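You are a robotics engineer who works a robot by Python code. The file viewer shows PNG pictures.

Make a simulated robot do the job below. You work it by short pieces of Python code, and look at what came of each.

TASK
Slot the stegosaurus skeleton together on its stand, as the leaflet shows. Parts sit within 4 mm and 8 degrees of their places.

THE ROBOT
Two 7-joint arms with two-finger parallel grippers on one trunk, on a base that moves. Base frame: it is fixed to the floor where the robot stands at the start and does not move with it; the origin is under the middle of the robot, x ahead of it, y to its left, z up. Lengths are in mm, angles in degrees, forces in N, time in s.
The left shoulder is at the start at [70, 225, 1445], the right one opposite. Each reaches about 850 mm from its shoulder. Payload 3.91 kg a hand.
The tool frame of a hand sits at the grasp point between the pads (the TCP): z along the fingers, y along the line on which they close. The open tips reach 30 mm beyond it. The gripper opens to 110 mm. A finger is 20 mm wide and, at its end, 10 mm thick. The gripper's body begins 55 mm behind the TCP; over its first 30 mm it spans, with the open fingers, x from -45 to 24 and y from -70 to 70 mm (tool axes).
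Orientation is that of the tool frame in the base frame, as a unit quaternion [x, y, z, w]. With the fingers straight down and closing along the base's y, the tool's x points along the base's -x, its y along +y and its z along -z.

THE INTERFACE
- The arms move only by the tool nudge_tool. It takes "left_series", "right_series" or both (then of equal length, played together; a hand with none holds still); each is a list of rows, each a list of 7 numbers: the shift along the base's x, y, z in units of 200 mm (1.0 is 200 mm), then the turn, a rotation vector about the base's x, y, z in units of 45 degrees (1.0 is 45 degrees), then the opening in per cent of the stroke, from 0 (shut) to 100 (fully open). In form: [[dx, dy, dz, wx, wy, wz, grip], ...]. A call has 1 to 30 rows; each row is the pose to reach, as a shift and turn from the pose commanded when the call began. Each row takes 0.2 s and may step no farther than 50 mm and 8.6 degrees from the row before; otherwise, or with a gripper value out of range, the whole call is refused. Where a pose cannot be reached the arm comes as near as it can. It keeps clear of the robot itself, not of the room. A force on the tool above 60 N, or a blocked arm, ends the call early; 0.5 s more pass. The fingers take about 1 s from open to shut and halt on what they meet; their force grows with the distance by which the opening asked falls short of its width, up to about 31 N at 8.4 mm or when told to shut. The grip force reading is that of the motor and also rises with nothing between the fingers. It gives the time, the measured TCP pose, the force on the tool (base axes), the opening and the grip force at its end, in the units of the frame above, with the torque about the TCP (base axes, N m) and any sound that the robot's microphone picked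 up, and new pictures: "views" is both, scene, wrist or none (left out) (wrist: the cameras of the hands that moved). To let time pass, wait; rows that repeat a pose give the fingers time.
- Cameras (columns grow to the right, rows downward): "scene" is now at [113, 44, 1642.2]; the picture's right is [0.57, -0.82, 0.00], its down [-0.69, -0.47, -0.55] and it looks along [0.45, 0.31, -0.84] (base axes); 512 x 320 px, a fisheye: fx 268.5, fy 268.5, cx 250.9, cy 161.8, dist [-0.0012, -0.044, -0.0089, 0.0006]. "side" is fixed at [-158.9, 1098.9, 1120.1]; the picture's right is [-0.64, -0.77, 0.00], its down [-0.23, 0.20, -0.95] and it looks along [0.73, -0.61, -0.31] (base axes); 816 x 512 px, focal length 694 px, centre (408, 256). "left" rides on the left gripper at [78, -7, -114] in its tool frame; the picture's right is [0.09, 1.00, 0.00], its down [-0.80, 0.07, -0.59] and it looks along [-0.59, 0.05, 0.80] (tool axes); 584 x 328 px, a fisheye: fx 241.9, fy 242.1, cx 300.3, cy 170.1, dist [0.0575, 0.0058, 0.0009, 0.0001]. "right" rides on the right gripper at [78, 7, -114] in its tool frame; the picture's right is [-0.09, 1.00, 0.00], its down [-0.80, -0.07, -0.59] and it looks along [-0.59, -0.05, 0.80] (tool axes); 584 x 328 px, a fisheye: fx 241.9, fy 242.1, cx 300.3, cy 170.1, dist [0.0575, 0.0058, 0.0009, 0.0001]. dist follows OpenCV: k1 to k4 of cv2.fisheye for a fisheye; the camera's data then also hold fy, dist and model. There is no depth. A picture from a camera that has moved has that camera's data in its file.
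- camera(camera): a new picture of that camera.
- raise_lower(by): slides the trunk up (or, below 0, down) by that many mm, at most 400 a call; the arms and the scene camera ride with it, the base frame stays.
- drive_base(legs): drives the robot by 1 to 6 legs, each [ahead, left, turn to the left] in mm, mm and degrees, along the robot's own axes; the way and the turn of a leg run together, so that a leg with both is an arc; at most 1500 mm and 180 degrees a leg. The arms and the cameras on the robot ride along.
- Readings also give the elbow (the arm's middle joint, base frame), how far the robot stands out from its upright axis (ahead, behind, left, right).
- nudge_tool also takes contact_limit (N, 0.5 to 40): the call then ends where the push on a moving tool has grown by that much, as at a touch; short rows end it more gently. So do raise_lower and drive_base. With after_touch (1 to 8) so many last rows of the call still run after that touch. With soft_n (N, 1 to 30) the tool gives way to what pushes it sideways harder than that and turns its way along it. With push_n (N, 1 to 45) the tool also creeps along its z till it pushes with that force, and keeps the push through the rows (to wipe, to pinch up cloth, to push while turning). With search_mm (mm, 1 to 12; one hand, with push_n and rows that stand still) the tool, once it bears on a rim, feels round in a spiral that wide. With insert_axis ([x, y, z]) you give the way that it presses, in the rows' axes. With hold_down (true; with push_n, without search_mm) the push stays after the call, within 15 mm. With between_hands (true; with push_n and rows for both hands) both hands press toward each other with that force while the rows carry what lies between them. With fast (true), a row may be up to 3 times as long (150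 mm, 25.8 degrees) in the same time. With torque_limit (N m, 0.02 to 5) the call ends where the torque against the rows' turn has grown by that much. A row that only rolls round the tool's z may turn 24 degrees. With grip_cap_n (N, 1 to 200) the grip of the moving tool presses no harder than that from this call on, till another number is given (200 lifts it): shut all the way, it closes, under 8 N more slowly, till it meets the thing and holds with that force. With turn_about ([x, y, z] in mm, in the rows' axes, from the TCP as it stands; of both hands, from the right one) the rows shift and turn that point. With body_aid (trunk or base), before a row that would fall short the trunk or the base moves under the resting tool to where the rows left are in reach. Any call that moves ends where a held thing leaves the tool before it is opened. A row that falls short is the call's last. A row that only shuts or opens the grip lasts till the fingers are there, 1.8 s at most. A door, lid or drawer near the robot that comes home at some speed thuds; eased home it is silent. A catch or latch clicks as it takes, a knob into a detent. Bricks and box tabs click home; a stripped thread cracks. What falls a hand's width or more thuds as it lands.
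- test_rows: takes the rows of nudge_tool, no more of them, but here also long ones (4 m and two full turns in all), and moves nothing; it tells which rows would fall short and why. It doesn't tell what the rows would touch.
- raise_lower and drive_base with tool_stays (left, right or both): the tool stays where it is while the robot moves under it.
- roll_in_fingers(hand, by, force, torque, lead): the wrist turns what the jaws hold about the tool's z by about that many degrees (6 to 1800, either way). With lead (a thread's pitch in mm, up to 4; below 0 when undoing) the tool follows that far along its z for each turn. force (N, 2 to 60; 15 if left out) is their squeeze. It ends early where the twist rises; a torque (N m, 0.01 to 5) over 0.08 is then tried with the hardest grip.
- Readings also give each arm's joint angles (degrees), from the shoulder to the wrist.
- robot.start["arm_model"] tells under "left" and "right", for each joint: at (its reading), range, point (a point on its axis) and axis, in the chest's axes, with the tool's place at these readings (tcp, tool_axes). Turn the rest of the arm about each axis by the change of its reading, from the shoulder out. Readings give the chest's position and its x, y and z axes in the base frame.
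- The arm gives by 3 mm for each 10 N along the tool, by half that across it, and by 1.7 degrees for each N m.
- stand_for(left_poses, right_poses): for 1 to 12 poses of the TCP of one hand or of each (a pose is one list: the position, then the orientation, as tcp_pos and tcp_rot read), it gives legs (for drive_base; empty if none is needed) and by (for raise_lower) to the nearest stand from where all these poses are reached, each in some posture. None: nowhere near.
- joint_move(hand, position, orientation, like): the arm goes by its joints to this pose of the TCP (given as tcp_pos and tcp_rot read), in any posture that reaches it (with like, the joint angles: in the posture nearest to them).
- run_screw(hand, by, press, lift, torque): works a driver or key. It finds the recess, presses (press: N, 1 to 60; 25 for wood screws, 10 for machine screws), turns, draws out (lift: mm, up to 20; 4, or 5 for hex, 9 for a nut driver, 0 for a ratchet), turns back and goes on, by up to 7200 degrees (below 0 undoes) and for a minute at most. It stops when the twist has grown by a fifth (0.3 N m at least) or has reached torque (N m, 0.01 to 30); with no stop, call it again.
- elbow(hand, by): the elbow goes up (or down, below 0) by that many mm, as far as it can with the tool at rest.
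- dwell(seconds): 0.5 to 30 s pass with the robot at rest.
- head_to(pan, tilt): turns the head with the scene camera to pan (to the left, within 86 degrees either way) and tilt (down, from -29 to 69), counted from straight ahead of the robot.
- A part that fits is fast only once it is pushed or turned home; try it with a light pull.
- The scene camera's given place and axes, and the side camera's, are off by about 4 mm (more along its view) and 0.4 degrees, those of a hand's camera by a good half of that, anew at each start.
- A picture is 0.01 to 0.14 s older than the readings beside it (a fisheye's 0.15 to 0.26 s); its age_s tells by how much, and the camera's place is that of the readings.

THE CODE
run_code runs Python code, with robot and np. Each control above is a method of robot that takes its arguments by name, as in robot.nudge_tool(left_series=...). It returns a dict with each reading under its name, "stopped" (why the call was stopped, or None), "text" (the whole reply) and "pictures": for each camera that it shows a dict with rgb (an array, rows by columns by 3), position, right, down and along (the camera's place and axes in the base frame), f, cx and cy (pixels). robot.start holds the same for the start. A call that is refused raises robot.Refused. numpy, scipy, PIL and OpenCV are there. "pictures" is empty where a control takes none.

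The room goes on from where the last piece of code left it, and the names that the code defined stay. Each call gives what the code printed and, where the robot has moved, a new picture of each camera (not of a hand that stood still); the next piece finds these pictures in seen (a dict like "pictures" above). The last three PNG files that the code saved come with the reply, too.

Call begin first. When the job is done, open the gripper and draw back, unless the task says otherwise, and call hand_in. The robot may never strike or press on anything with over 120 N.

Request:
begin()

```text
The code runs in /workdir/runs/start0.
t: 0.0
left_tcp_pos: [299.8, 406.0, 984.2]
left_tcp_rot: [0.0, 1.0, -0.001, -0.001]
left_ft_force: [0.3, -0.5, -1.0]
left_ft_torque: [0.02, 0.01, 0.04]
left_grip_width: 110.1
left_grip_force: 0.1
left_joint angles: [-25.6, 68.2, 0.4, 108.6, -70.5, -27.0, 98.8]
left_elbow: [41.3, 504.3, 1337.1]
right_tcp_pos: [444.1, 22.3, 1056.0]
right_tcp_rot: [0.0, 1.0, -0.001, 0.0]
right_ft_force: [0.2, 0.1, -0.3]
right_ft_torque: [-0.01, -0.02, -0.01]
right_grip_width: 110.2
right_grip_force: 0.1
right_joint angles: [12.5, -7.1, -34.0, 92.9, 4.0, -107.1, 30.8]
right_elbow: [148.3, -178.6, 1160.6]
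trunk travel left (down, up): [-940.0, 0.0]
robot x, y, heading: [-1.5, 1.1, 0.1]
stands out: [494.0, 265.0, 580.0, 283.0]
chest position: [4.1, 2.2, 1444.5]
chest axes: [[1.0, 0.0, -0.0026], [0.0, 1.0, -0.0022], [0.0026, 0.0022, 1.0]]
head pan, tilt: [34.6, 56.4]
at 0 s; pictures: scene, right, left, side
```

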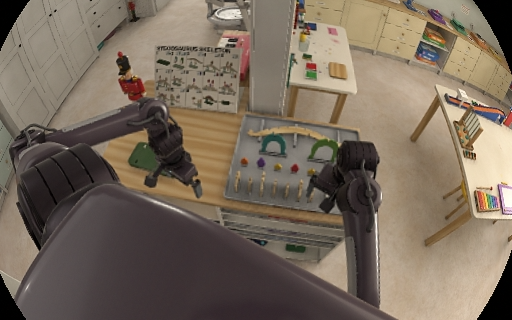

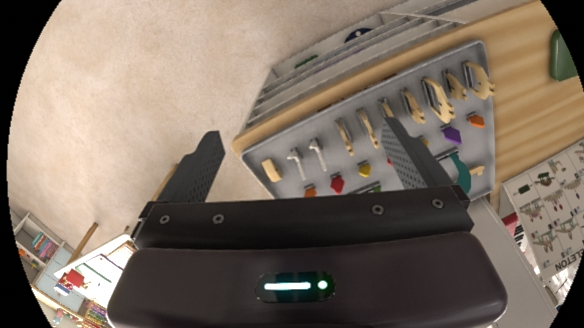

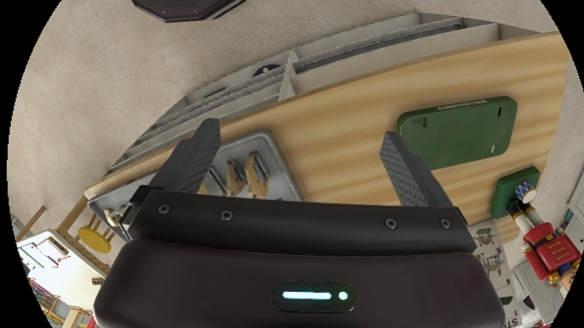

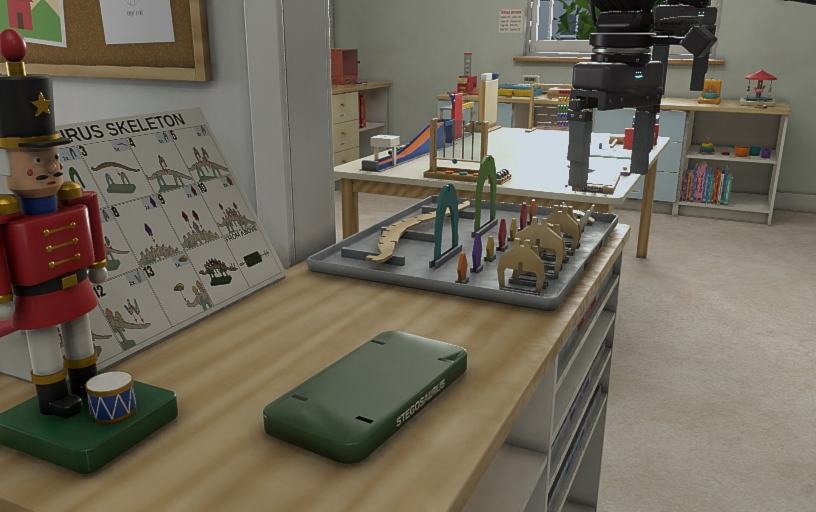

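```python
import numpy as np, cv2, os
from PIL import Image
print(os.getcwd())
s=robot.start
for k,v in s.items():
    if k not in('pictures','text'): print(k,v)
for k,p in s['pictures'].items():
    print(k,{a:(b if a!='rgb' else b.shape) for a,b in p.items()})
def up(p,name,k=3,box=None):
    im=p['rgb'] if isinstance(p,dict) else p
    if box: im=im[box[1]:box[3],box[0]:box[2]]
    im=cv2.resize(im,None,fx=k,fy=k,interpolation=cv2.INTER_CUBIC)
    Image.fromarray(im).save(name)
up(s['pictures']['scene'],'a.png',5,(100,30,380,230))
up(s['pictures']['side'],'b.png',4,(290,140,640,320))
up(s['pictures']['side'],'c.png',4,(30,90,300,380))
```

```text
/workdir/runs/start0
stopped None
t 0.0
left_tcp_pos [299.8, 406.0, 984.2]
left_tcp_rot [0.0, 1.0, -0.001, -0.001]
left_ft_force [0.3, -0.5, -1.0]
left_ft_torque [0.02, 0.01, 0.04]
left_grip_width 110.1
left_grip_force 0.1
left_joint angles [-25.6, 68.2, 0.4, 108.6, -70.5, -27.0, 98.8]
left_elbow [41.3, 504.3, 1337.1]
right_tcp_pos [444.1, 22.3, 1056.0]
right_tcp_rot [0.0, 1.0, -0.001, 0.0]
right_ft_force [0.2, 0.1, -0.3]
right_ft_torque [-0.01, -0.02, -0.01]
right_grip_width 110.2
right_grip_force 0.1
right_joint angles [12.5, -7.1, -34.0, 92.9, 4.0, -107.1, 30.8]
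right_elbow [148.3, -178.6, 1160.6]
trunk travel left (down, up) [-940.0, 0.0]
robot x, y, heading [-1.5, 1.1, 0.1]
stands out [494.0, 265.0, 580.0, 283.0]
chest position [4.1, 2.2, 1444.5]
chest axes [[1.0, 0.0, -0.0026], [0.0, 1.0, -0.0022], [0.0026, 0.0022, 1.0]]
head pan, tilt [34.6, 56.4]
arm_model {'left': {'at': [-25.62, 68.23, 0.45, 108.6, -70.48, -27.01, 98.78], 'range': [[-66.0, 170.0], [-23.0, 147.0], [-147.0, 147.0], [2.0, 144.0], [-84.0, 84.0], [-115.0, 115.0], [-172.0, 172.0]], 'point': [[66.2, 151.8, 0.7], [66.2, 221.8, 0.9], [51.8, 305.5, -29.1], [36.5, 500.7, -107.5], [298.4, 434.9, -200.6], [293.5, 401.5, -267.5], [293.7, 401.7, -322.5]], 'axis': [[0.0, -1.0, -0.0022], [0.9028, 0.0009, -0.43], [0.1595, -0.9294, 0.3328], [-0.3923, -0.3691, -0.8426], [-0.1378, -0.8821, 0.4505], [-0.9883, 0.1527, -0.0034], [-0.004, -0.0034, 1.0]], 'slides': [False, False, False, False, False, False, False], 'tcp': [294.2, 402.1, -457.5], 'tool_axes': [[-1.0, 0.0, -0.004], [0.0, 1.0, 0.0034], [0.004, 0.0034, -1.0]]}, 'right': {'at': [12.5, -7.13, -33.98, 92.86, 3.99, -107.09, 30.79], 'range': [[-66.0, 170.0], [-23.0, 147.0], [-147.0, 147.0], [2.0, 144.0], [-84.0, 84.0], [-115.0, 115.0], [-172.0, 172.0]], 'point': [[66.2, -158.2, 0.0], [66.2, -228.2, -0.1], [85.8, -216.8, -87.2], [147.3, -179.2, -285.5], [375.3, -20.2, -219.5], [436.8, 16.4, -197.1], [437.0, 16.6, -252.1]], 'axis': [[0.0, -1.0, -0.0022], [-0.9757, 0.0005, -0.2189], [0.2173, 0.1262, -0.9679], [0.5679, -0.8229, 0.0201], [0.2566, 0.1537, -0.9542], [0.5121, -0.8589, -0.0007], [0.0044, 0.0034, -1.0]], 'slides': [False, False, False, False, False, False, False], 'tcp': [437.6, 17.0, -387.1], 'tool_axes': [[-1.0, -0.0002, -0.0044], [-0.0002, 1.0, 0.0034], [0.0044, 0.0034, -1.0]]}}
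scene {'position': array([ 113. ,   44. , 1642.2]), 'right': array([ 5.676e-01, -8.233e-01,  3.000e-04]), 'down': array([-0.6874, -0.4741, -0.5501]), 'along': array([ 0.453 ,  0.312 , -0.8351]), 'f': 268.5, 'cx': 250.9, 'cy': 161.8, 'fy': 268.5, 'dist': array([-0.0012, -0.044 , -0.0089,  0.0006]), 'model': 'fisheye', 'age_s': 0.218, 'rgb': (320, 512, 3)}
right {'position': array([ 366.2,   28.8, 1169.2]), 'right': array([ 0.0893,  0.996 , -0.0013]), 'down': array([ 0.8017, -0.0711,  0.5935]), 'along': array([ 0.591 , -0.0541, -0.8049]), 'f': 241.9, 'cx': 300.3, 'cy': 170.1, 'fy': 242.1, 'dist': array([0.0575, 0.0058, 0.0009, 0.0001]), 'model': 'fisheye', 'age_s': 0.193, 'rgb': (328, 584, 3)}
left {'position': array([ 222.2,  399.9, 1097.9]), 'right': array([-0.0886,  0.996 , -0.0016]), 'down': array([0.8009, 0.0721, 0.5944]), 'along': array([ 0.5922,  0.0514, -0.8042]), 'f': 241.9, 'cx': 300.3, 'cy': 170.1, 'fy': 242.1, 'dist': array([0.0575, 0.0058, 0.0009, 0.0001]), 'model': 'fisheye', 'age_s': 0.169, 'rgb': (328, 584, 3)}
side {'position': array([-158.9, 1098.9, 1120.1]), 'right': array([-0.642 , -0.7667,  0.    ]), 'down': array([-0.2349,  0.1967, -0.9519]), 'along': array([ 0.7298, -0.6111, -0.3064]), 'f': 694.4, 'cx': 408.0, 'cy': 256.0, 'age_s': 0.042, 'rgb': (512, 816, 3)}
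at 0 s; pictures: a.png, b.png, c.png
```

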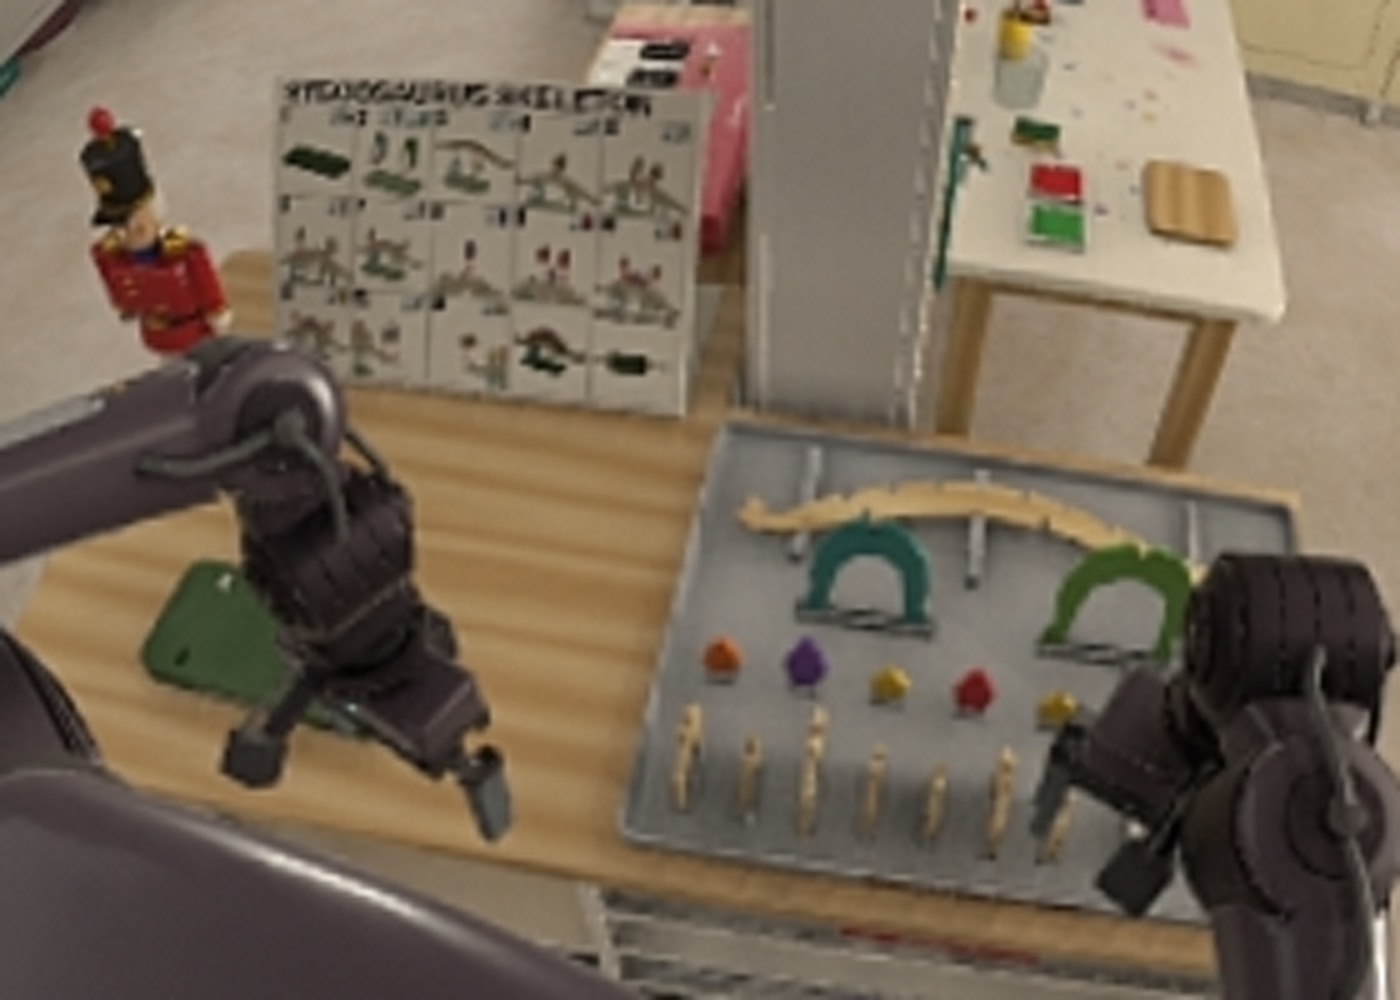

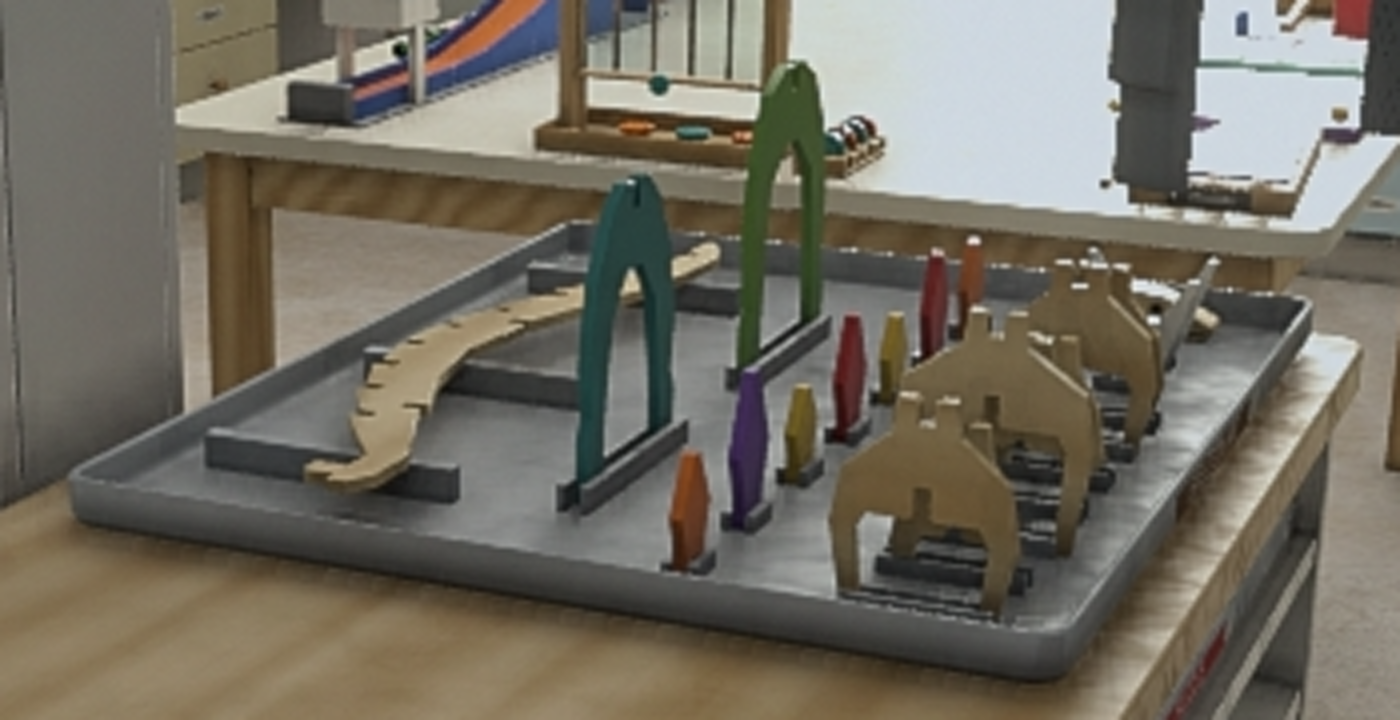

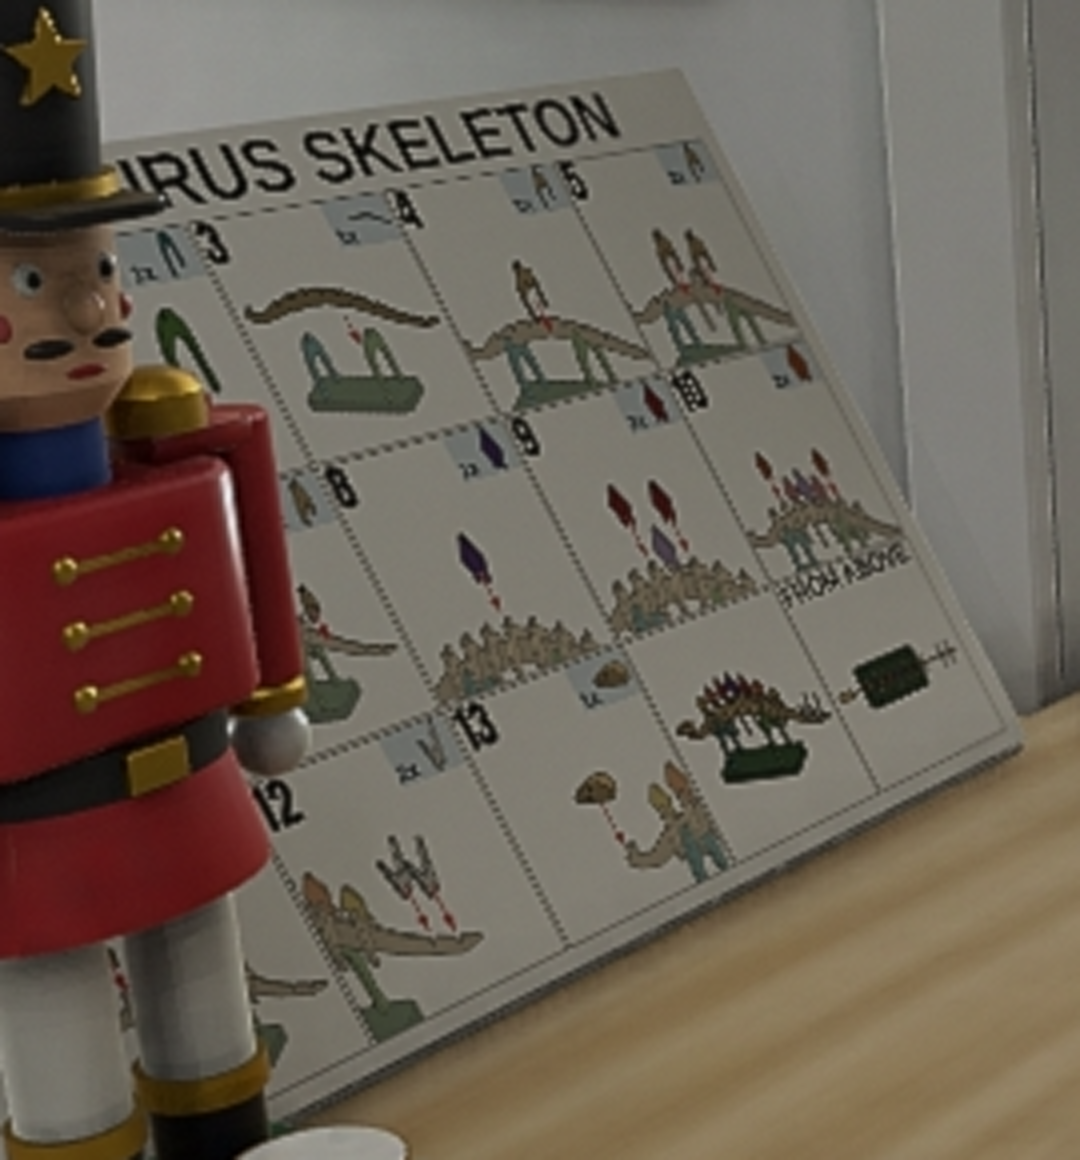

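```python
from scipy.spatial.transform import Rotation as R
from scipy.optimize import least_squares
np.set_printoptions(precision=2,suppress=True,linewidth=150)
def camR(p): 
    M=np.array([p['right'],p['down'],p['along']],float)
    u,_,vt=np.linalg.svd(M); return u@vt
def proj(p,X):
    X=np.atleast_2d(np.array(X,float)); c=(X-p['position'])@camR(p).T
    if p.get('model')=='fisheye':
        r=np.hypot(c[:,0],c[:,1])+1e-12; th=np.arctan2(r,c[:,2]); k=p['dist']
        td=th*(1+k[0]*th**2+k[1]*th**4+k[2]*th**6+k[3]*th**8)
        return np.c_[p['cx']+p['f']*td*c[:,0]/r,p['cy']+p['fy']*td*c[:,1]/r]
    return np.c_[p['cx']+p['f']*c[:,0]/c[:,2],p['cy']+p['f']*c[:,1]/c[:,2]]
def ray(p,uv):
    uv=np.atleast_2d(np.array(uv,float))
    x=(uv[:,0]-p['cx'])/p['f']; y=(uv[:,1]-p['cy'])/p.get('fy',p['f'])
    if p.get('model')=='fisheye':
        td=np.hypot(x,y)+1e-12; th=td.copy(); k=p['dist']
        for i in range(20):
            f=th*(1+k[0]*th**2+k[1]*th**4+k[2]*th**6+k[3]*th**8)-td
            df=1+3*k[0]*th**2+5*k[1]*th**4+7*k[2]*th**6+9*k[3]*th**8
            th-=f/df
        d=np.c_[np.sin(th)*x/td,np.sin(th)*y/td,np.cos(th)]
    else:
        d=np.c_[x,y,np.ones_like(x)]; d/=np.linalg.norm(d,axis=1)[:,None]
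    return d@camR(p)
def hit(p,uv,z=None,n=(0,0,1),pt=None):
    d=ray(p,uv); n=np.array(n,float)
    if pt is None: pt=np.array([0,0,z],float)
    t=((pt-p['position'])@n)/(d@n); return p['position']+d*t[:,None]
def tri(obs):
    A=np.zeros((3,3));b=np.zeros(3)
    for p,uv in obs:
        d=ray(p,uv)[0]; M=np.eye(3)-np.outer(d,d); A+=M; b+=M@p['position']
    X=np.linalg.solve(A,b)
    return X,np.array([proj(p,X)[0]-uv for p,uv in obs]).ravel()
P0=s['pictures']
sc,sd=P0['scene'],P0['side']
def Z(u,v,k=5,o=(100,30)): return ((u+.5)/k-.5+o[0],(v+.5)/k-.5+o[1])
print('leaflet BR',tri([(sc,Z(686,416)),(sd,(286,277))]))
print('leaflet TR',tri([(sc,Z(708,92)),(sd,(200,107))]))
print('tray near left',tri([(sc,Z(622,830)),(sd,(553,298))]))
print('tray far left',tri([(sc,Z(724,424)),(sd,(308,259))]))
print('teal top',tri([(sc,Z(868,520)),(sd,(448.5,184))]))
print('green top',tri([(sc,Z(1140,548)),(sd,(489,156))]))
print('nutcracker top',tri([(sc,Z(101,120)),(sd,(12,44))]))
print('stand hole',tri([(sc,Z(182,657)),(sd,(366,419)),(P0['left'],(502,112))]))
```

```text
leaflet BR (array([774.99, 577.61, 750.8 ]), array([ 0.11,  1.27, -2.67, -2.53]))
leaflet TR (array([ 904.52,  638.29, 1012.17]), array([ 0.24,  0.97, -1.82, -2.32]))
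tray near left (array([407.08, 365.15, 769.2 ]), array([-0.12,  0.98, -2.24, -1.35]))
tray far left (array([773.82, 533.99, 770.54]), array([ 0.06,  0.77, -1.55, -1.46]))
teal top (array([665.78, 326.19, 885.28]), array([ 0.04,  1.4 , -2.33, -2.04]))
green top (array([747.28, 145.5 , 901.12]), array([ 0.01,  1.36, -1.97, -1.67]))
nutcracker top (array([ 526.58,  963.05, 1113.59]), array([ 0.3 ,  0.65, -2.54, -3.4 ]))
stand hole (array([311.13, 759.22, 772.8 ]), array([-0.38,  1.51, -1.68, -0.92,  0.14,  2.73]))
at 0 s; pictures: none, as the robot has not moved
```

```python
ims=[]
for pan,tilt in [(80,65),(0,69),(-70,65),(35,40)]:
    r=robot.head_to(pan=pan,tilt=tilt); ims.append(r['pictures']['scene']['rgb'])
print(r['text'])
m=np.vstack([np.hstack(ims[:2]),np.hstack(ims[2:])])
up(m,'a.png',1.5)
```

```text
t: 7.5
left_tcp_pos: [300.0, 406.1, 984.1]
left_tcp_rot: [0.0, 1.0, -0.001, -0.001]
left_ft_force: [-0.6, -0.3, 0.7]
left_ft_torque: [0.01, 0.02, -0.01]
left_grip_width: 110.1
left_grip_force: 0.1
left_joint angles: [-25.4, 68.2, 0.3, 108.5, -70.6, -26.9, 98.7]
left_elbow: [41.3, 504.3, 1337.1]
right_tcp_pos: [444.0, 22.3, 1055.7]
right_tcp_rot: [0.0, 1.0, -0.001, -0.001]
right_ft_force: [0.3, -0.2, -0.6]
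right_ft_torque: [0.01, -0.02, -0.01]
right_grip_width: 110.2
right_grip_force: 0.1
right_joint angles: [12.5, -7.1, -34.0, 92.8, 4.0, -107.1, 30.8]
right_elbow: [148.3, -178.6, 1160.6]
trunk travel left (down, up): [-940.0, 0.0]
robot x, y, heading: [-1.5, 1.1, 0.1]
stands out: [494.0, 265.0, 580.0, 283.0]
chest position: [4.1, 2.2, 1444.5]
chest axes: [[1.0, 0.0, -0.0026], [0.0, 1.0, -0.0022], [0.0026, 0.0022, 1.0]]
head pan, tilt: [35.1, 40.0]
at 7 s; pictures: scene, side, a.png
```

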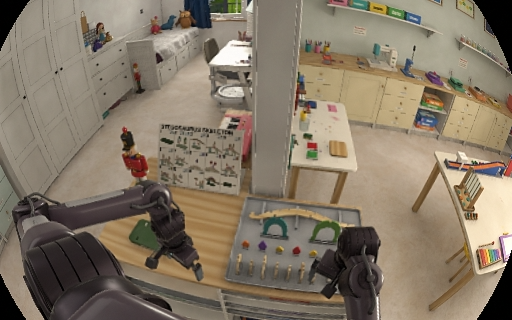

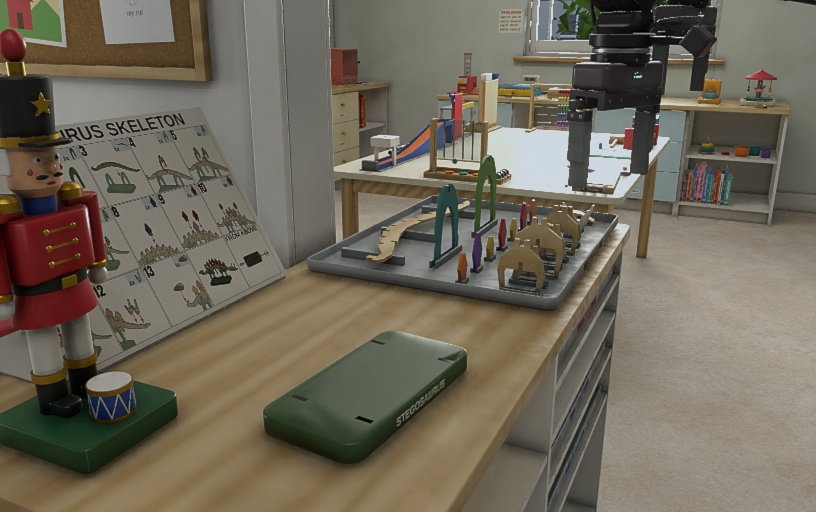

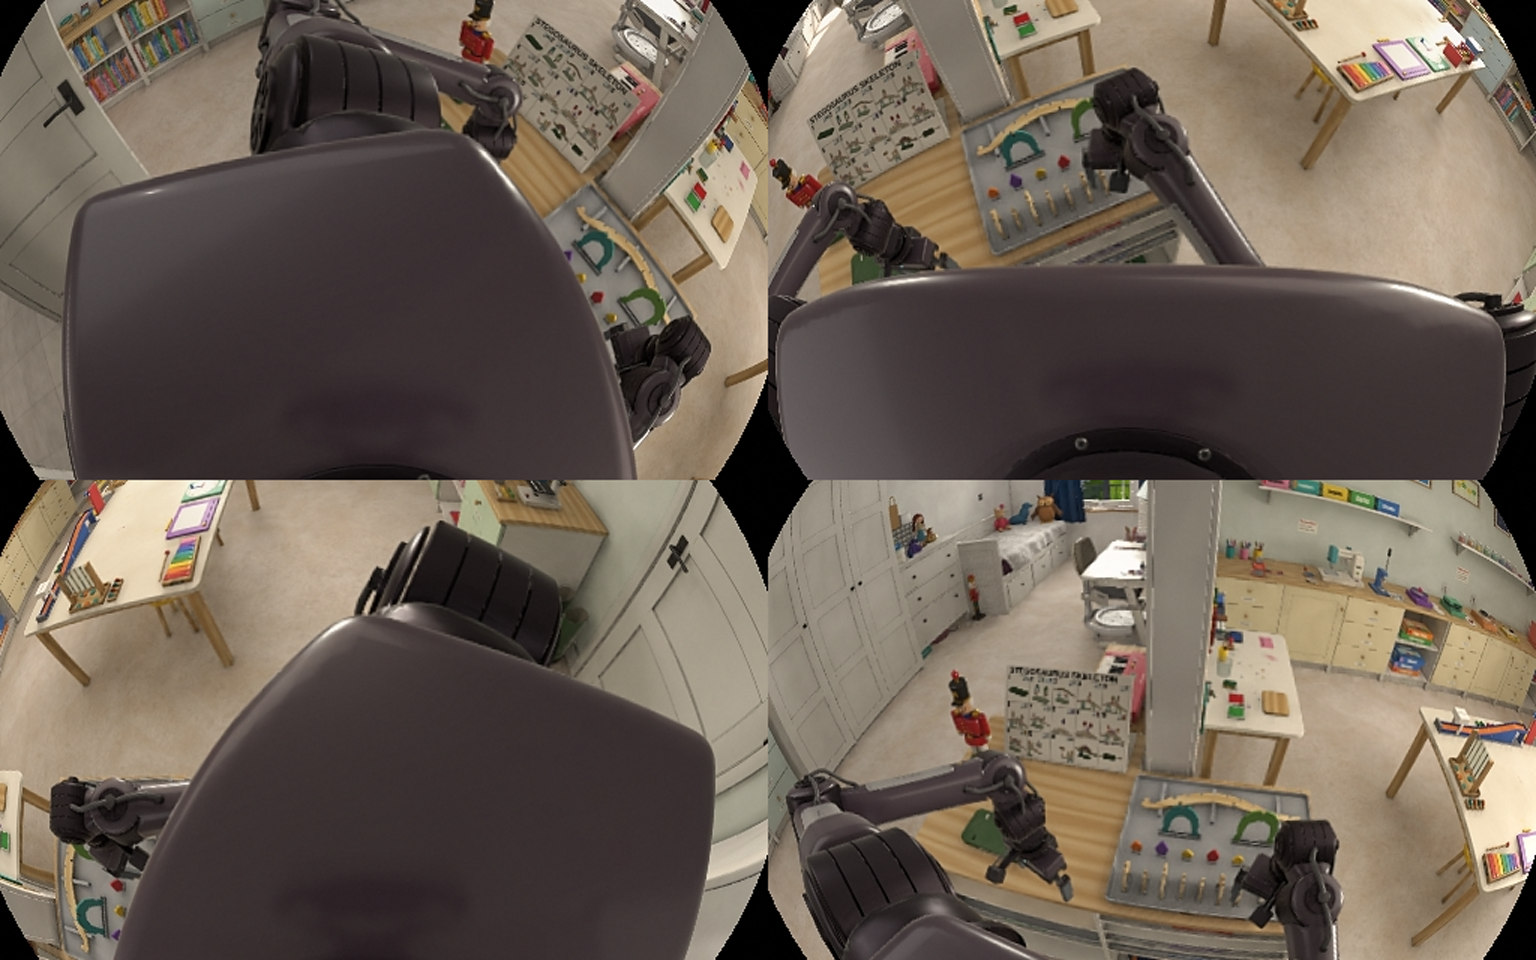

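```python
TH=np.radians(24.7)
EU=np.array([np.cos(TH),np.sin(TH),0]);EV=np.array([-np.sin(TH),np.cos(TH),0]);EZ=np.array([0,0,1.])
RT=np.c_[EU,EV,EZ]
def W(u,v=None,z=None):
    if v is None: return np.array(u,float)@RT.T
    return RT@np.array([u,v,z],float)
def T(X): return np.array(X,float)@RT
def rect(p,o,ex,ey,xr,yr,res,grid=None):
    # image of the plane o+x*ex+y*ey ; columns run xr[0]->xr[1], rows yr[0]->yr[1]
    nx=int(abs(xr[1]-xr[0])/res);ny=int(abs(yr[1]-yr[0])/res)
    xs=xr[0]+np.sign(xr[1]-xr[0])*res*np.arange(nx); ys=yr[0]+np.sign(yr[1]-yr[0])*res*np.arange(ny)
    X,Y=np.meshgrid(xs,ys)
    Pn=np.array(o,float)+X.reshape(-1,1)*np.array(ex)+Y.reshape(-1,1)*np.array(ey)
    uv=proj(p,Pn).astype(np.float32).reshape(ny,nx,2)
    im=cv2.remap(p['rgb'],uv[...,0],uv[...,1],cv2.INTER_CUBIC)
    if grid: im=addgrid(im,xr,yr,res,grid)
    return im
def addgrid(im,xr,yr,res,grid,alpha=0.3):
    im=np.ascontiguousarray(im); ov=im.copy(); ny,nx=im.shape[:2]
    gx=np.arange(np.ceil(min(xr)/grid)*grid,max(xr),grid); gy=np.arange(np.ceil(min(yr)/grid)*grid,max(yr),grid)
    for g in gx:
        c=int(round(abs(g-xr[0])/res)); cv2.line(ov,(c,0),(c,ny),(0,255,255),1)
    for g in gy:
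        c=int(round(abs(g-yr[0])/res)); cv2.line(ov,(0,c),(nx,c),(0,255,255),1)
    im=cv2.addWeighted(ov,alpha,im,1-alpha,0)
    for g in gx:
        c=int(round(abs(g-xr[0])/res)); cv2.putText(im,'%g'%g,(c+2,12),0,0.42,(0,0,255),1,cv2.LINE_AA)
    for g in gy:
        c=int(round(abs(g-yr[0])/res)); cv2.putText(im,'%g'%g,(2,c-2),0,0.42,(0,0,255),1,cv2.LINE_AA)
    return im
def top(p,z,ur,vr,res,grid=None):
    return rect(p,(0,0,z),EV,EU,(max(vr),min(vr)),(max(ur),min(ur)),res,grid)
def save(im,name): Image.fromarray(im).save(name)
save(top(sc,750,(400,1100),(-550,850),1,100),'a.png')
save(top(sd,750,(400,1100),(-550,850),1,100),'b.png')
```

```text
at 7 s; pictures: a.png, b.png
```

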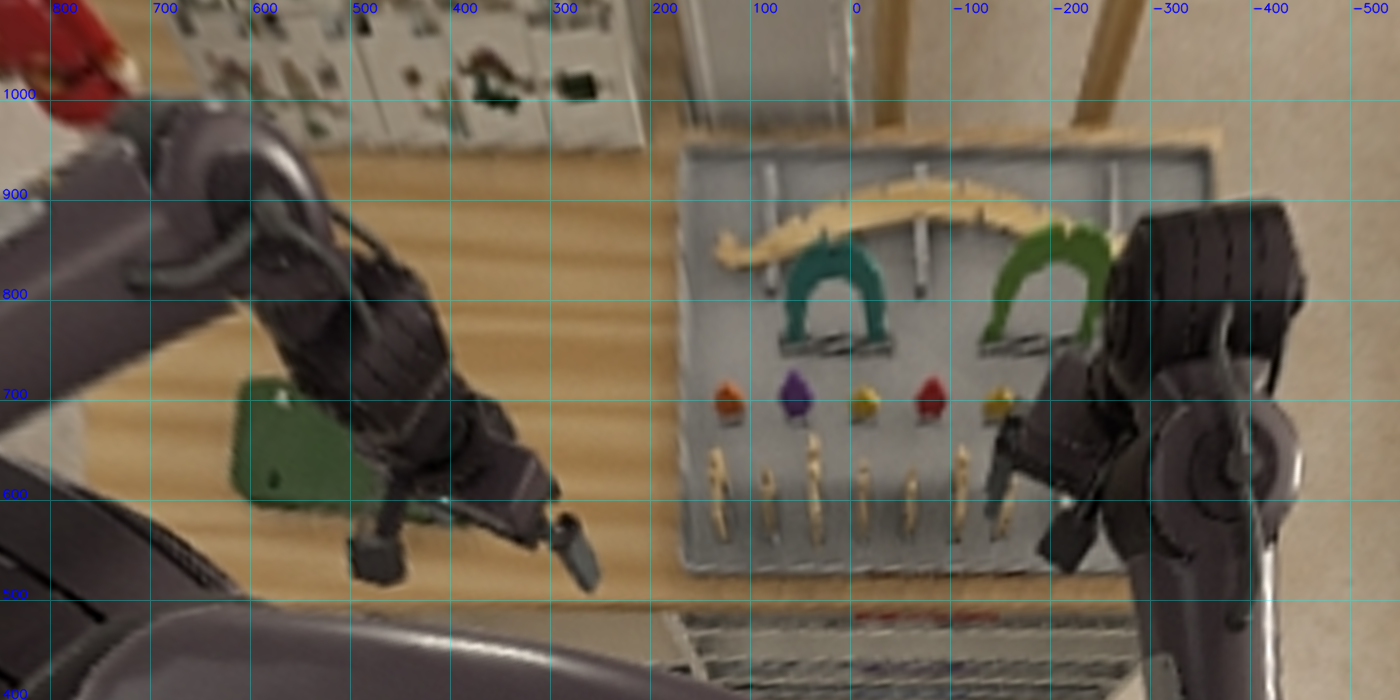

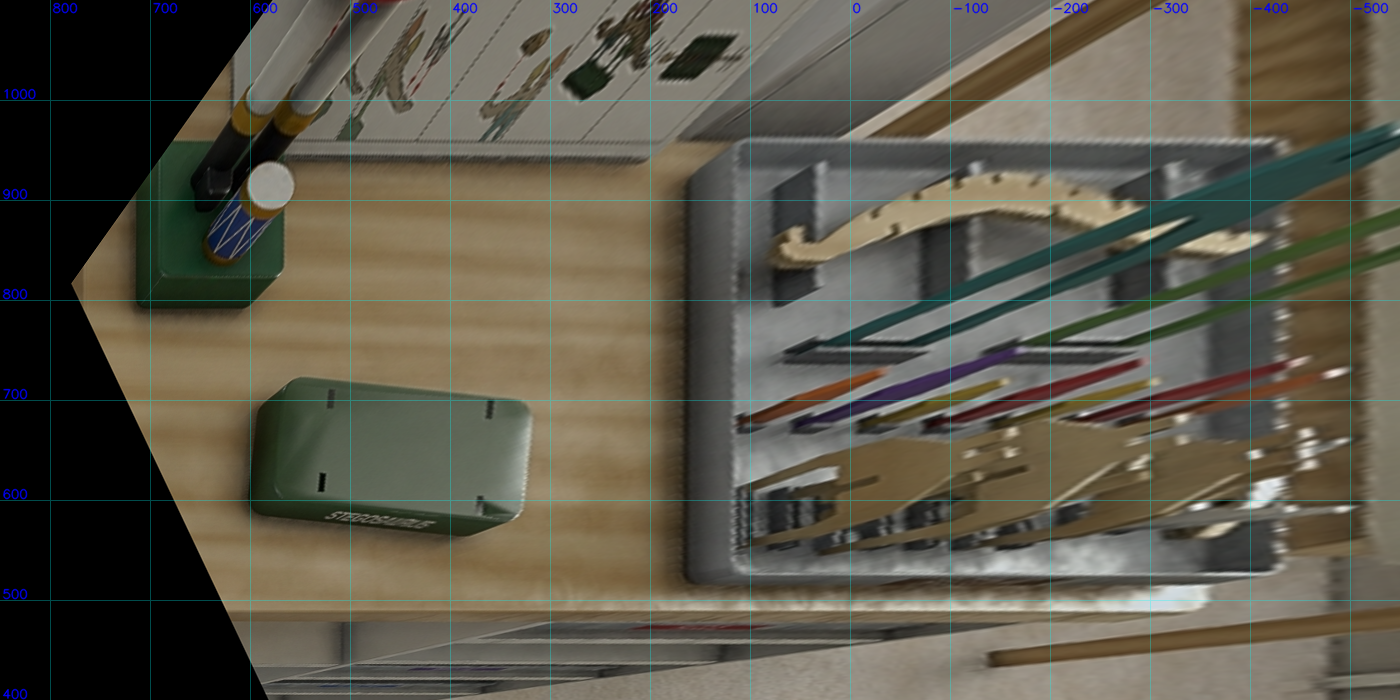

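```python
S={}
def upd(r):
    for k,v in r.items():
        if k not in('pictures','text'): S[k]=v
    return r
def pos(h): return T(S[h+'_tcp_pos'])
def rot(h): return RT.T@R.from_quat(S[h+'_tcp_rot']).as_matrix()
def frc(h): return T(S[h+'_ft_force'])
def basep():
    b=S['robot x, y, heading']; return np.r_[T([b[0],b[1],0])[:2],b[2]-np.degrees(TH)]
def DOWN(psi=0,pitch=0,roll=0):
    # psi yaw; pitch>0 points the fingers away from the camera's side; roll about the (yawed) u axis
    M=np.diag([-1,1,-1.])
    return R.from_euler('z',psi,degrees=True).as_matrix()@R.from_euler('x',roll,degrees=True).as_matrix()@R.from_euler('y',-pitch,degrees=True).as_matrix()@M
def ang(M):
    e=R.from_matrix(M@np.diag([-1,1,-1.])).as_euler('ZXY',degrees=True); return np.array([e[0],-e[2],e[1]])
def st(h=None):
    for k in ([h] if h else ['left','right']):
        print(k,'pos',pos(k),'ang',ang(rot(k)),'F',frc(k),'grip',S[k+'_grip_width'],S[k+'_grip_force'],'q',S[k+'_joint angles'],'elb',T(S[k+'_elbow']))
    print('base',basep(),'chest z',S['chest position'][2],'stopped',S.get('stopped'))
r=upd(robot.drive_base(legs=[[0,0,24.6],[120,200,0]]))
print(r['text']); st()
r=upd(robot.head_to(pan=0,tilt=50))
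```

```text
t: 11.1
left_tcp_pos: [130.7, 728.2, 983.1]
left_tcp_rot: [-0.212, 0.977, -0.001, -0.002]
left_ft_force: [0.7, 0.8, 0.5]
left_ft_torque: [0.0, -0.01, -0.02]
left_grip_width: 110.1
left_grip_force: 0.0
left_joint angles: [-25.3, 68.2, 0.3, 108.4, -70.6, -26.9, 98.7]
left_elbow: [-143.8, 704.6, 1336.9]
right_tcp_pos: [420.9, 437.5, 1054.5]
right_tcp_rot: [-0.212, 0.977, -0.002, -0.001]
right_ft_force: [-0.4, 0.3, -0.5]
right_ft_torque: [-0.02, 0.01, -0.01]
right_grip_width: 110.2
right_grip_force: 0.0
right_joint angles: [12.6, -7.2, -34.0, 92.7, 4.0, -107.1, 30.8]
right_elbow: [238.3, 132.5, 1160.5]
trunk travel left (down, up): [-940.0, 0.0]
robot x, y, heading: [27.6, 228.4, 24.5]
stands out: [495.0, 265.0, 581.0, 281.0]
chest position: [28.4, 237.8, 1446.0]
chest axes: [[0.9098, 0.415, -0.0034], [-0.415, 0.9098, -0.0035], [0.0017, 0.0046, 1.0]]
head pan, tilt: [35.1, 40.0]
left pos [423.03 606.96 983.1 ] ang [-0.21 -0.25 -0.06] F [0.97 0.43 0.5 ] grip 110.1 0.0 q [-25.3, 68.2, 0.3, 108.4, -70.6, -26.9, 98.7] elb [ 163.79  700.22 1336.9 ]
right pos [ 565.21  221.59 1054.5 ] ang [-0.21 -0.16 -0.2 ] F [-0.24  0.44 -0.5 ] grip 110.2 0.0 q [12.6, -7.2, -34.0, 92.7, 4.0, -107.1, 30.8] elb [ 271.86   20.8  1160.5 ]
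base [120.52 195.97  -0.2 ] chest z 1446.0 stopped None
at 12 s; pictures: scene, right, left, side
```

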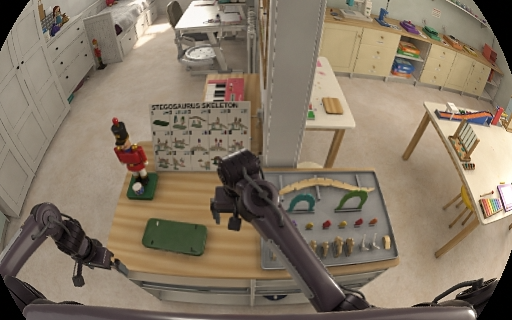

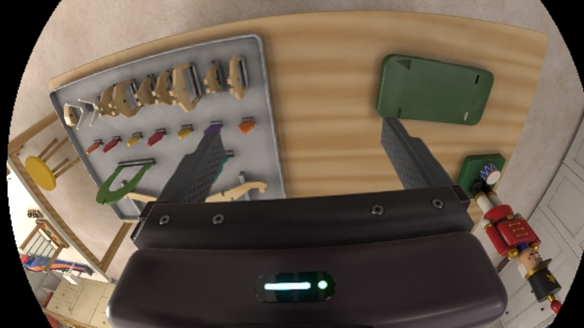

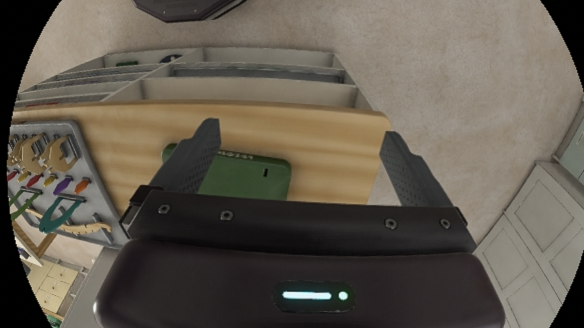

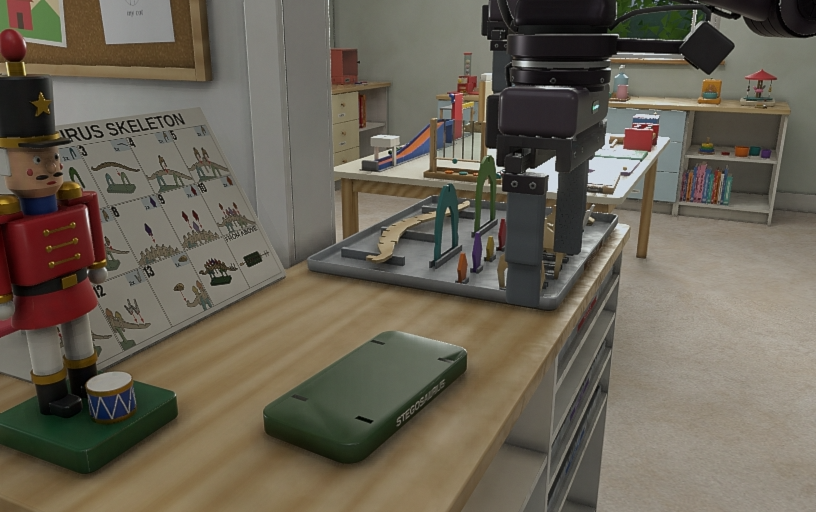

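```python
from scipy.spatial.transform import Slerp
GR={'left':100,'right':100}
def mkrows(h,wps,grip=None,step=30,astep=7.0,hold=0,p0=None,R0=None):
    # wps: list of (pos,Rmat) in the table frame
    p0=pos(h) if p0 is None else p0; R0=rot(h) if R0 is None else R0
    g=GR[h] if grip is None else grip
    rows=[];pp,Rp=p0,R0
    for p,M in wps:
        p=pp if p is None else np.array(p,float); M=Rp if M is None else M
        rv=R.from_matrix(M@Rp.T).as_rotvec()
        n=max(1,int(np.ceil(max(np.linalg.norm(p-pp)/step,np.degrees(np.linalg.norm(rv))/astep))))
        for i in range(1,n+1):
            rows.append((pp+(p-pp)*i/n,R.from_rotvec(rv*i/n).as_matrix()@Rp,g))
        pp,Rp=p,M
    rows+= [rows[-1]]*hold
    return rows
def torow(x,p0,R0):
    return list(W(x[0]-p0)/200)+list(W(R.from_matrix(x[1]@R0.T).as_rotvec())/(np.pi/4))+[float(x[2])]
def test(h,p,M,via=[]):
    p0,R0=pos(h),rot(h)
    rows=mkrows(h,list(via)+[(p,M)],step=80,astep=20)
    r=robot.test_rows(**{h+'_series':[torow(x,p0,R0) for x in rows]}); return r['text']
def go(h,p=None,M=None,grip=None,via=[],step=30,astep=7.0,hold=0,quiet=True,**kw):
    rows=mkrows(h,list(via)+[(p,M)],grip,step,astep,hold)
    if grip is not None: GR[h]=grip
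    p0,R0=pos(h),rot(h)
    while rows:
        ch,rows=rows[:30],rows[30:]
        r=upd(robot.nudge_tool(**{h+'_series':[torow(x,p0,R0) for x in ch]},**kw))
        if r['stopped']: print('STOPPED:',r['stopped']); break
        p0,R0=ch[-1][0],ch[-1][1]
    extra=[l for l in r['text'].split('\n') if not any(l.startswith(k) for k in('t:','left_','right_','trunk travel','robot x','stands out','chest','head pan'))]
    if extra: print('  >',extra)
    return r
def cam(c):
    return robot.camera(camera=c)['pictures'][c]
print(test('right',(480,-80,1100),DOWN()))
r=go('right',(480,-80,1150),DOWN())
r=go('left',(480,500,1200),DOWN(0,20))
r=upd(robot.raise_lower(by=-150))
st()
print(test('left',(860,415,1010),DOWN(0,42)))
```

```text
right hand would fall short: row 1, 2, 3, 4 (row 1: the arm would meet the robot's body; short by 27.0 mm and 0.0 degrees; another posture of the arm reaches the last pose; with body_aid the robot looks for a place from which the rows are in reach)
  > ["right hand out of reach, approached as far as the arm can: row 2 (row 2: the arm would meet the robot's body; short by 18.0 mm and 0.0 degrees)", "right joints allow a turn about the tool's z of: [170.0, 0.0]"]
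  > ["left joints allow a turn about the tool's z of: [310.0, -30.0]"]
left pos [ 477.72  498.04 1053.1 ] ang [ 0.02 20.01 -0.14] F [ 0.11 -0.49 -0.3 ] grip 110.1 0.1 q [-28.2, 89.1, 31.2, 143.4, -80.0, -14.1, 141.8] elb [ 211.64  725.54 1291.3 ]
right pos [552.38 179.83 918.4 ] ang [-0.21 -0.14 -0.09] F [ 0.51 -1.77  0.4 ] grip 110.2 0.1 q [8.3, -4.5, -29.8, 100.9, 0.8, -110.3, 29.4] elb [ 249.16    6.37 1005.2 ]
base [120.61 195.93  -0.2 ] chest z 1295.3 stopped None
left hand would fall short: row 5 (row 5: joint 1, 2 at its end (1 is at the shoulder); short by 74.0 mm and 4.0 degrees; another posture of the arm reaches the last pose; with body_aid the robot looks for a place from which the rows are in reach)
at 19 s; pictures: scene, right, left, side
```

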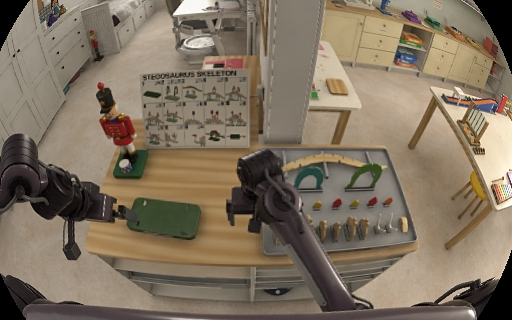

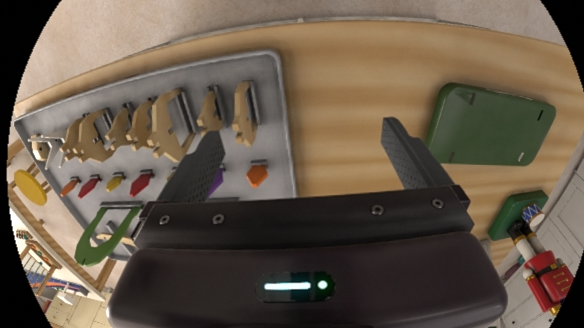

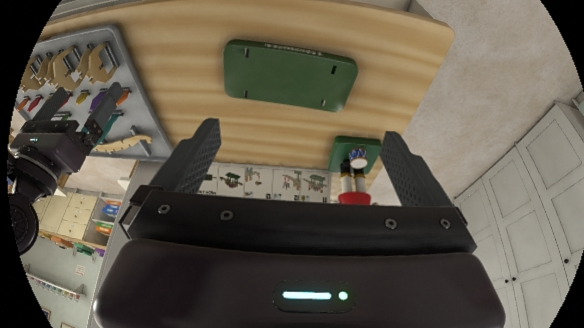

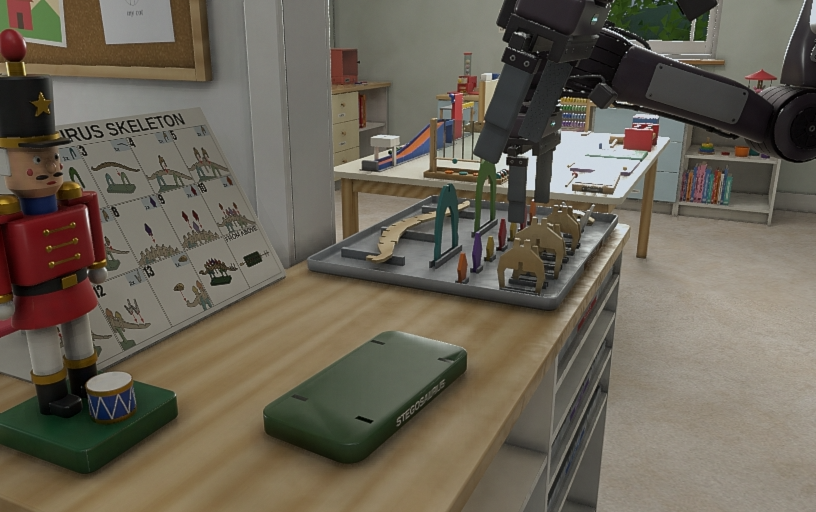

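```python
r=upd(robot.raise_lower(by=140))
AM=robot.start['arm_model']
def fk(h,q,full=False):
    m=AM[h]; Rm=np.eye(3); t=np.zeros(3); pts=[]
    for i in range(7):
        a=np.array(m['axis'][i]);a=a/np.linalg.norm(a); p=np.array(m['point'][i])
        pts.append(Rm@p+t)
        th=np.radians(q[i]-m['at'][i]); K=np.array([[0,-a[2],a[1]],[a[2],0,-a[0]],[-a[1],a[0],0]])
        Ri=np.eye(3)+np.sin(th)*K+(1-np.cos(th))*K@K
        t=Rm@(p-Ri@p)+t; Rm=Rm@Ri
    P=Rm@np.array(m['tcp'])+t; M=Rm@np.array(m['tool_axes']).T
    return (P,M,np.array(pts)) if full else (P,M)
def chest():
    return T(S['chest position']), RT.T@np.array(S['chest axes']).T
for h in('left','right'):
    c,Cm=chest(); P,M=fk(h,S[h+'_joint angles']); print(c+Cm@P,pos(h),ang(Cm@M),ang(rot(h)))
    P,M,pts=fk(h,[0]*7,True); print(P,M,pts)
def ik(h,p,M,c=None,q0=None,n=8,seed=0):
    # c: chest position (table frame), heading c[3] optional
    if c is None: cp,Cm=chest()
    else: cp=np.array(c[:3],float); Cm=R.from_euler('z',c[3] if len(c)>3 else 0,degrees=True).as_matrix()
    pl=Cm.T@(np.array(p,float)-cp); Ml=Cm.T@M
    rg=np.array(AM[h]['range']); mid=rg.mean(1); hw=(rg[:,1]-rg[:,0])/2
    def f(q):
        P,Mm=fk(h,q)
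        return np.r_[P-pl,R.from_matrix(Mm@Ml.T).as_rotvec()*200,2*((q-mid)/hw)**3]
    rs=np.random.RandomState(seed); out=[]
    for i in range(n):
        qi=np.array(q0,float) if (q0 is not None and i==0) else mid+hw*rs.uniform(-.7,.7,7)
        qi=np.clip(qi,rg[:,0]+.1,rg[:,1]-.1)
        o=least_squares(f,qi,bounds=(rg[:,0],rg[:,1]),max_nfev=60)
        e=np.linalg.norm(o.fun[:6])
        if e<2 and not any(np.abs(o.x-x[1]).max()<10 for x in out):
            out.append((np.min(hw-np.abs(o.x-mid)),o.x,cp+Cm@fk(h,o.x,True)[2][3]))
    return sorted(out,key=lambda x:-x[0])
for cz in(1150,1250,1350):
  for p,M in[((650,420,900),DOWN(0)),((650,420,900),DOWN(90)),((650,420,900),DOWN(-90)),((860,415,1010),DOWN(0,42))]:
    print(cz,p,ang(M)); 
    for x in ik('left',p,M,(150,200,cz),n=5): print('   ',x[0].round(),x[1].round(),x[2].round())
```

```text
[ 475.5   497.14 1192.8 ] [ 478.14  498.95 1192.  ] [ 0.12 20.05 -0.04] [ 0.13 20.01 -0.16]
[  68.45  223.55 -849.  ] [[-1.  0.  0.]
 [ 0.  1.  0.]
 [-0.  0. -1.]] [[  66.2   151.8     0.7 ]
 [  66.18  221.8     0.9 ]
 [  66.39  221.96  -89.18]
 [  87.03  222.39 -299.08]
 [  67.78  223.01 -584.06]
 [  67.98  223.2  -659.  ]
 [  68.12  223.3  -714.  ]]
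[ 550.47  178.79 1057.7 ] [ 553.45  180.   1057.7 ] [-0.13 -0.04  0.01] [-0.21 -0.14 -0.09]
[  68.44 -226.29 -850.13] [[-1.  0.  0.]
 [ 0.  1.  0.]
 [-0.  0. -1.]] [[  66.2  -158.2     0.  ]
 [  66.21 -228.2    -0.1 ]
 [  66.49 -227.96  -90.1 ]
 [  87.03 -227.49 -300.1 ]
 [  67.8  -226.82 -585.14]
 [  67.96 -226.69 -660.13]
 [  68.08 -226.53 -715.13]]
1150 (650, 420, 900) [-0. -0.  0.]
    13.0 [ 115.   40. -123.   97.  -71.   17.  145.] [ 439.  601. 1244.]
1150 (650, 420, 900) [90. -0.  0.]
    16.0 [ 118.   39. -127.   98.  -68.   19. -124.] [ 438.  596. 1255.]
    1.0 [ -55.  146.   42.  100.  -59.   24. -120.] [ 435.  578. 1285.]
1150 (650, 420, 900) [-90.  -0.   0.]
    15.0 [ 117.   39. -126.   98.  -69.   18.   55.] [ 438.  598. 1251.]
1150 (860, 415, 1010) [-0. 42.  0.]
    27.0 [ 47.   4.   3.  80. -44. -84.  41.] [449. 446. 962.]
    21.0 [ 94.  39. -86.  76. -63. -22. 121.] [ 461.  595. 1172.]
    17.0 [ 85.  38. -70.  75. -67. -30. 114.] [ 464.  592. 1138.]
1250 (650, 420, 900) [-0. -0.  0.]
    15.0 [  95.   41. -115.   91.  -69.    4.  140.] [ 455.  604. 1266.]
    1.0 [  15.    5.   -7.   98.   17. -114.  -10.] [315. 445. 968.]
1250 (650, 420, 900) [90. -0.  0.]
    19.0 [  99.   39. -121.   92.  -65.    7. -128.] [ 458.  598. 1281.]
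    1.0 [  15.    5.   -8.   98.   18. -114.   79.] [315. 448. 968.]
1250 (650, 420, 900) [-90.  -0.   0.]
    17.0 [  98.   40. -118.   92.  -67.    6.   51.] [ 457.  600. 1275.]
1250 (860, 415, 1010) [-0. 42.  0.]
    38.0 [ 41.  18. -14.  77. -46. -65.  59.] [ 421.  512. 1050.]
    32.0 [ 46.  24. -23.  76. -52. -59.  72.] [ 429.  537. 1073.]
    28.0 [ 61.  35. -51.  75. -56. -43.  96.] [ 445.  583. 1142.]
1350 (650, 420, 900) [-0. -0.  0.]
    18.0 [  75.   38. -103.   79.  -66.   -7.  130.] [ 454.  592. 1282.]
    17.0 [ 12.   2.  -8.  86.  27. -98. -20.] [ 297.  431. 1062.]
1350 (650, 420, 900) [90. -0.  0.]
    24.0 [  82.   36. -114.   80.  -60.   -2. -135.] [ 465.  585. 1307.]
    17.0 [ 12.   2.  -8.  86.  28. -98.  70.] [ 298.  432. 1062.]
1350 (650, 420, 900) [-90.  -0.   0.]
    17.0 [  73.   38. -100.   78.  -67.   -9.   39.] [ 452.  593. 1276.]
1350 (860, 415, 1010) [-0. 42.  0.]
    49.0 [ 40.  26. -33.  71. -33. -49.  63.] [ 407.  544. 1153.]
    47.0 [ 50.  33. -51.  70. -37. -42.  81.] [ 425.  572. 1195.]
at 22 s; pictures: scene, right, left, side
```

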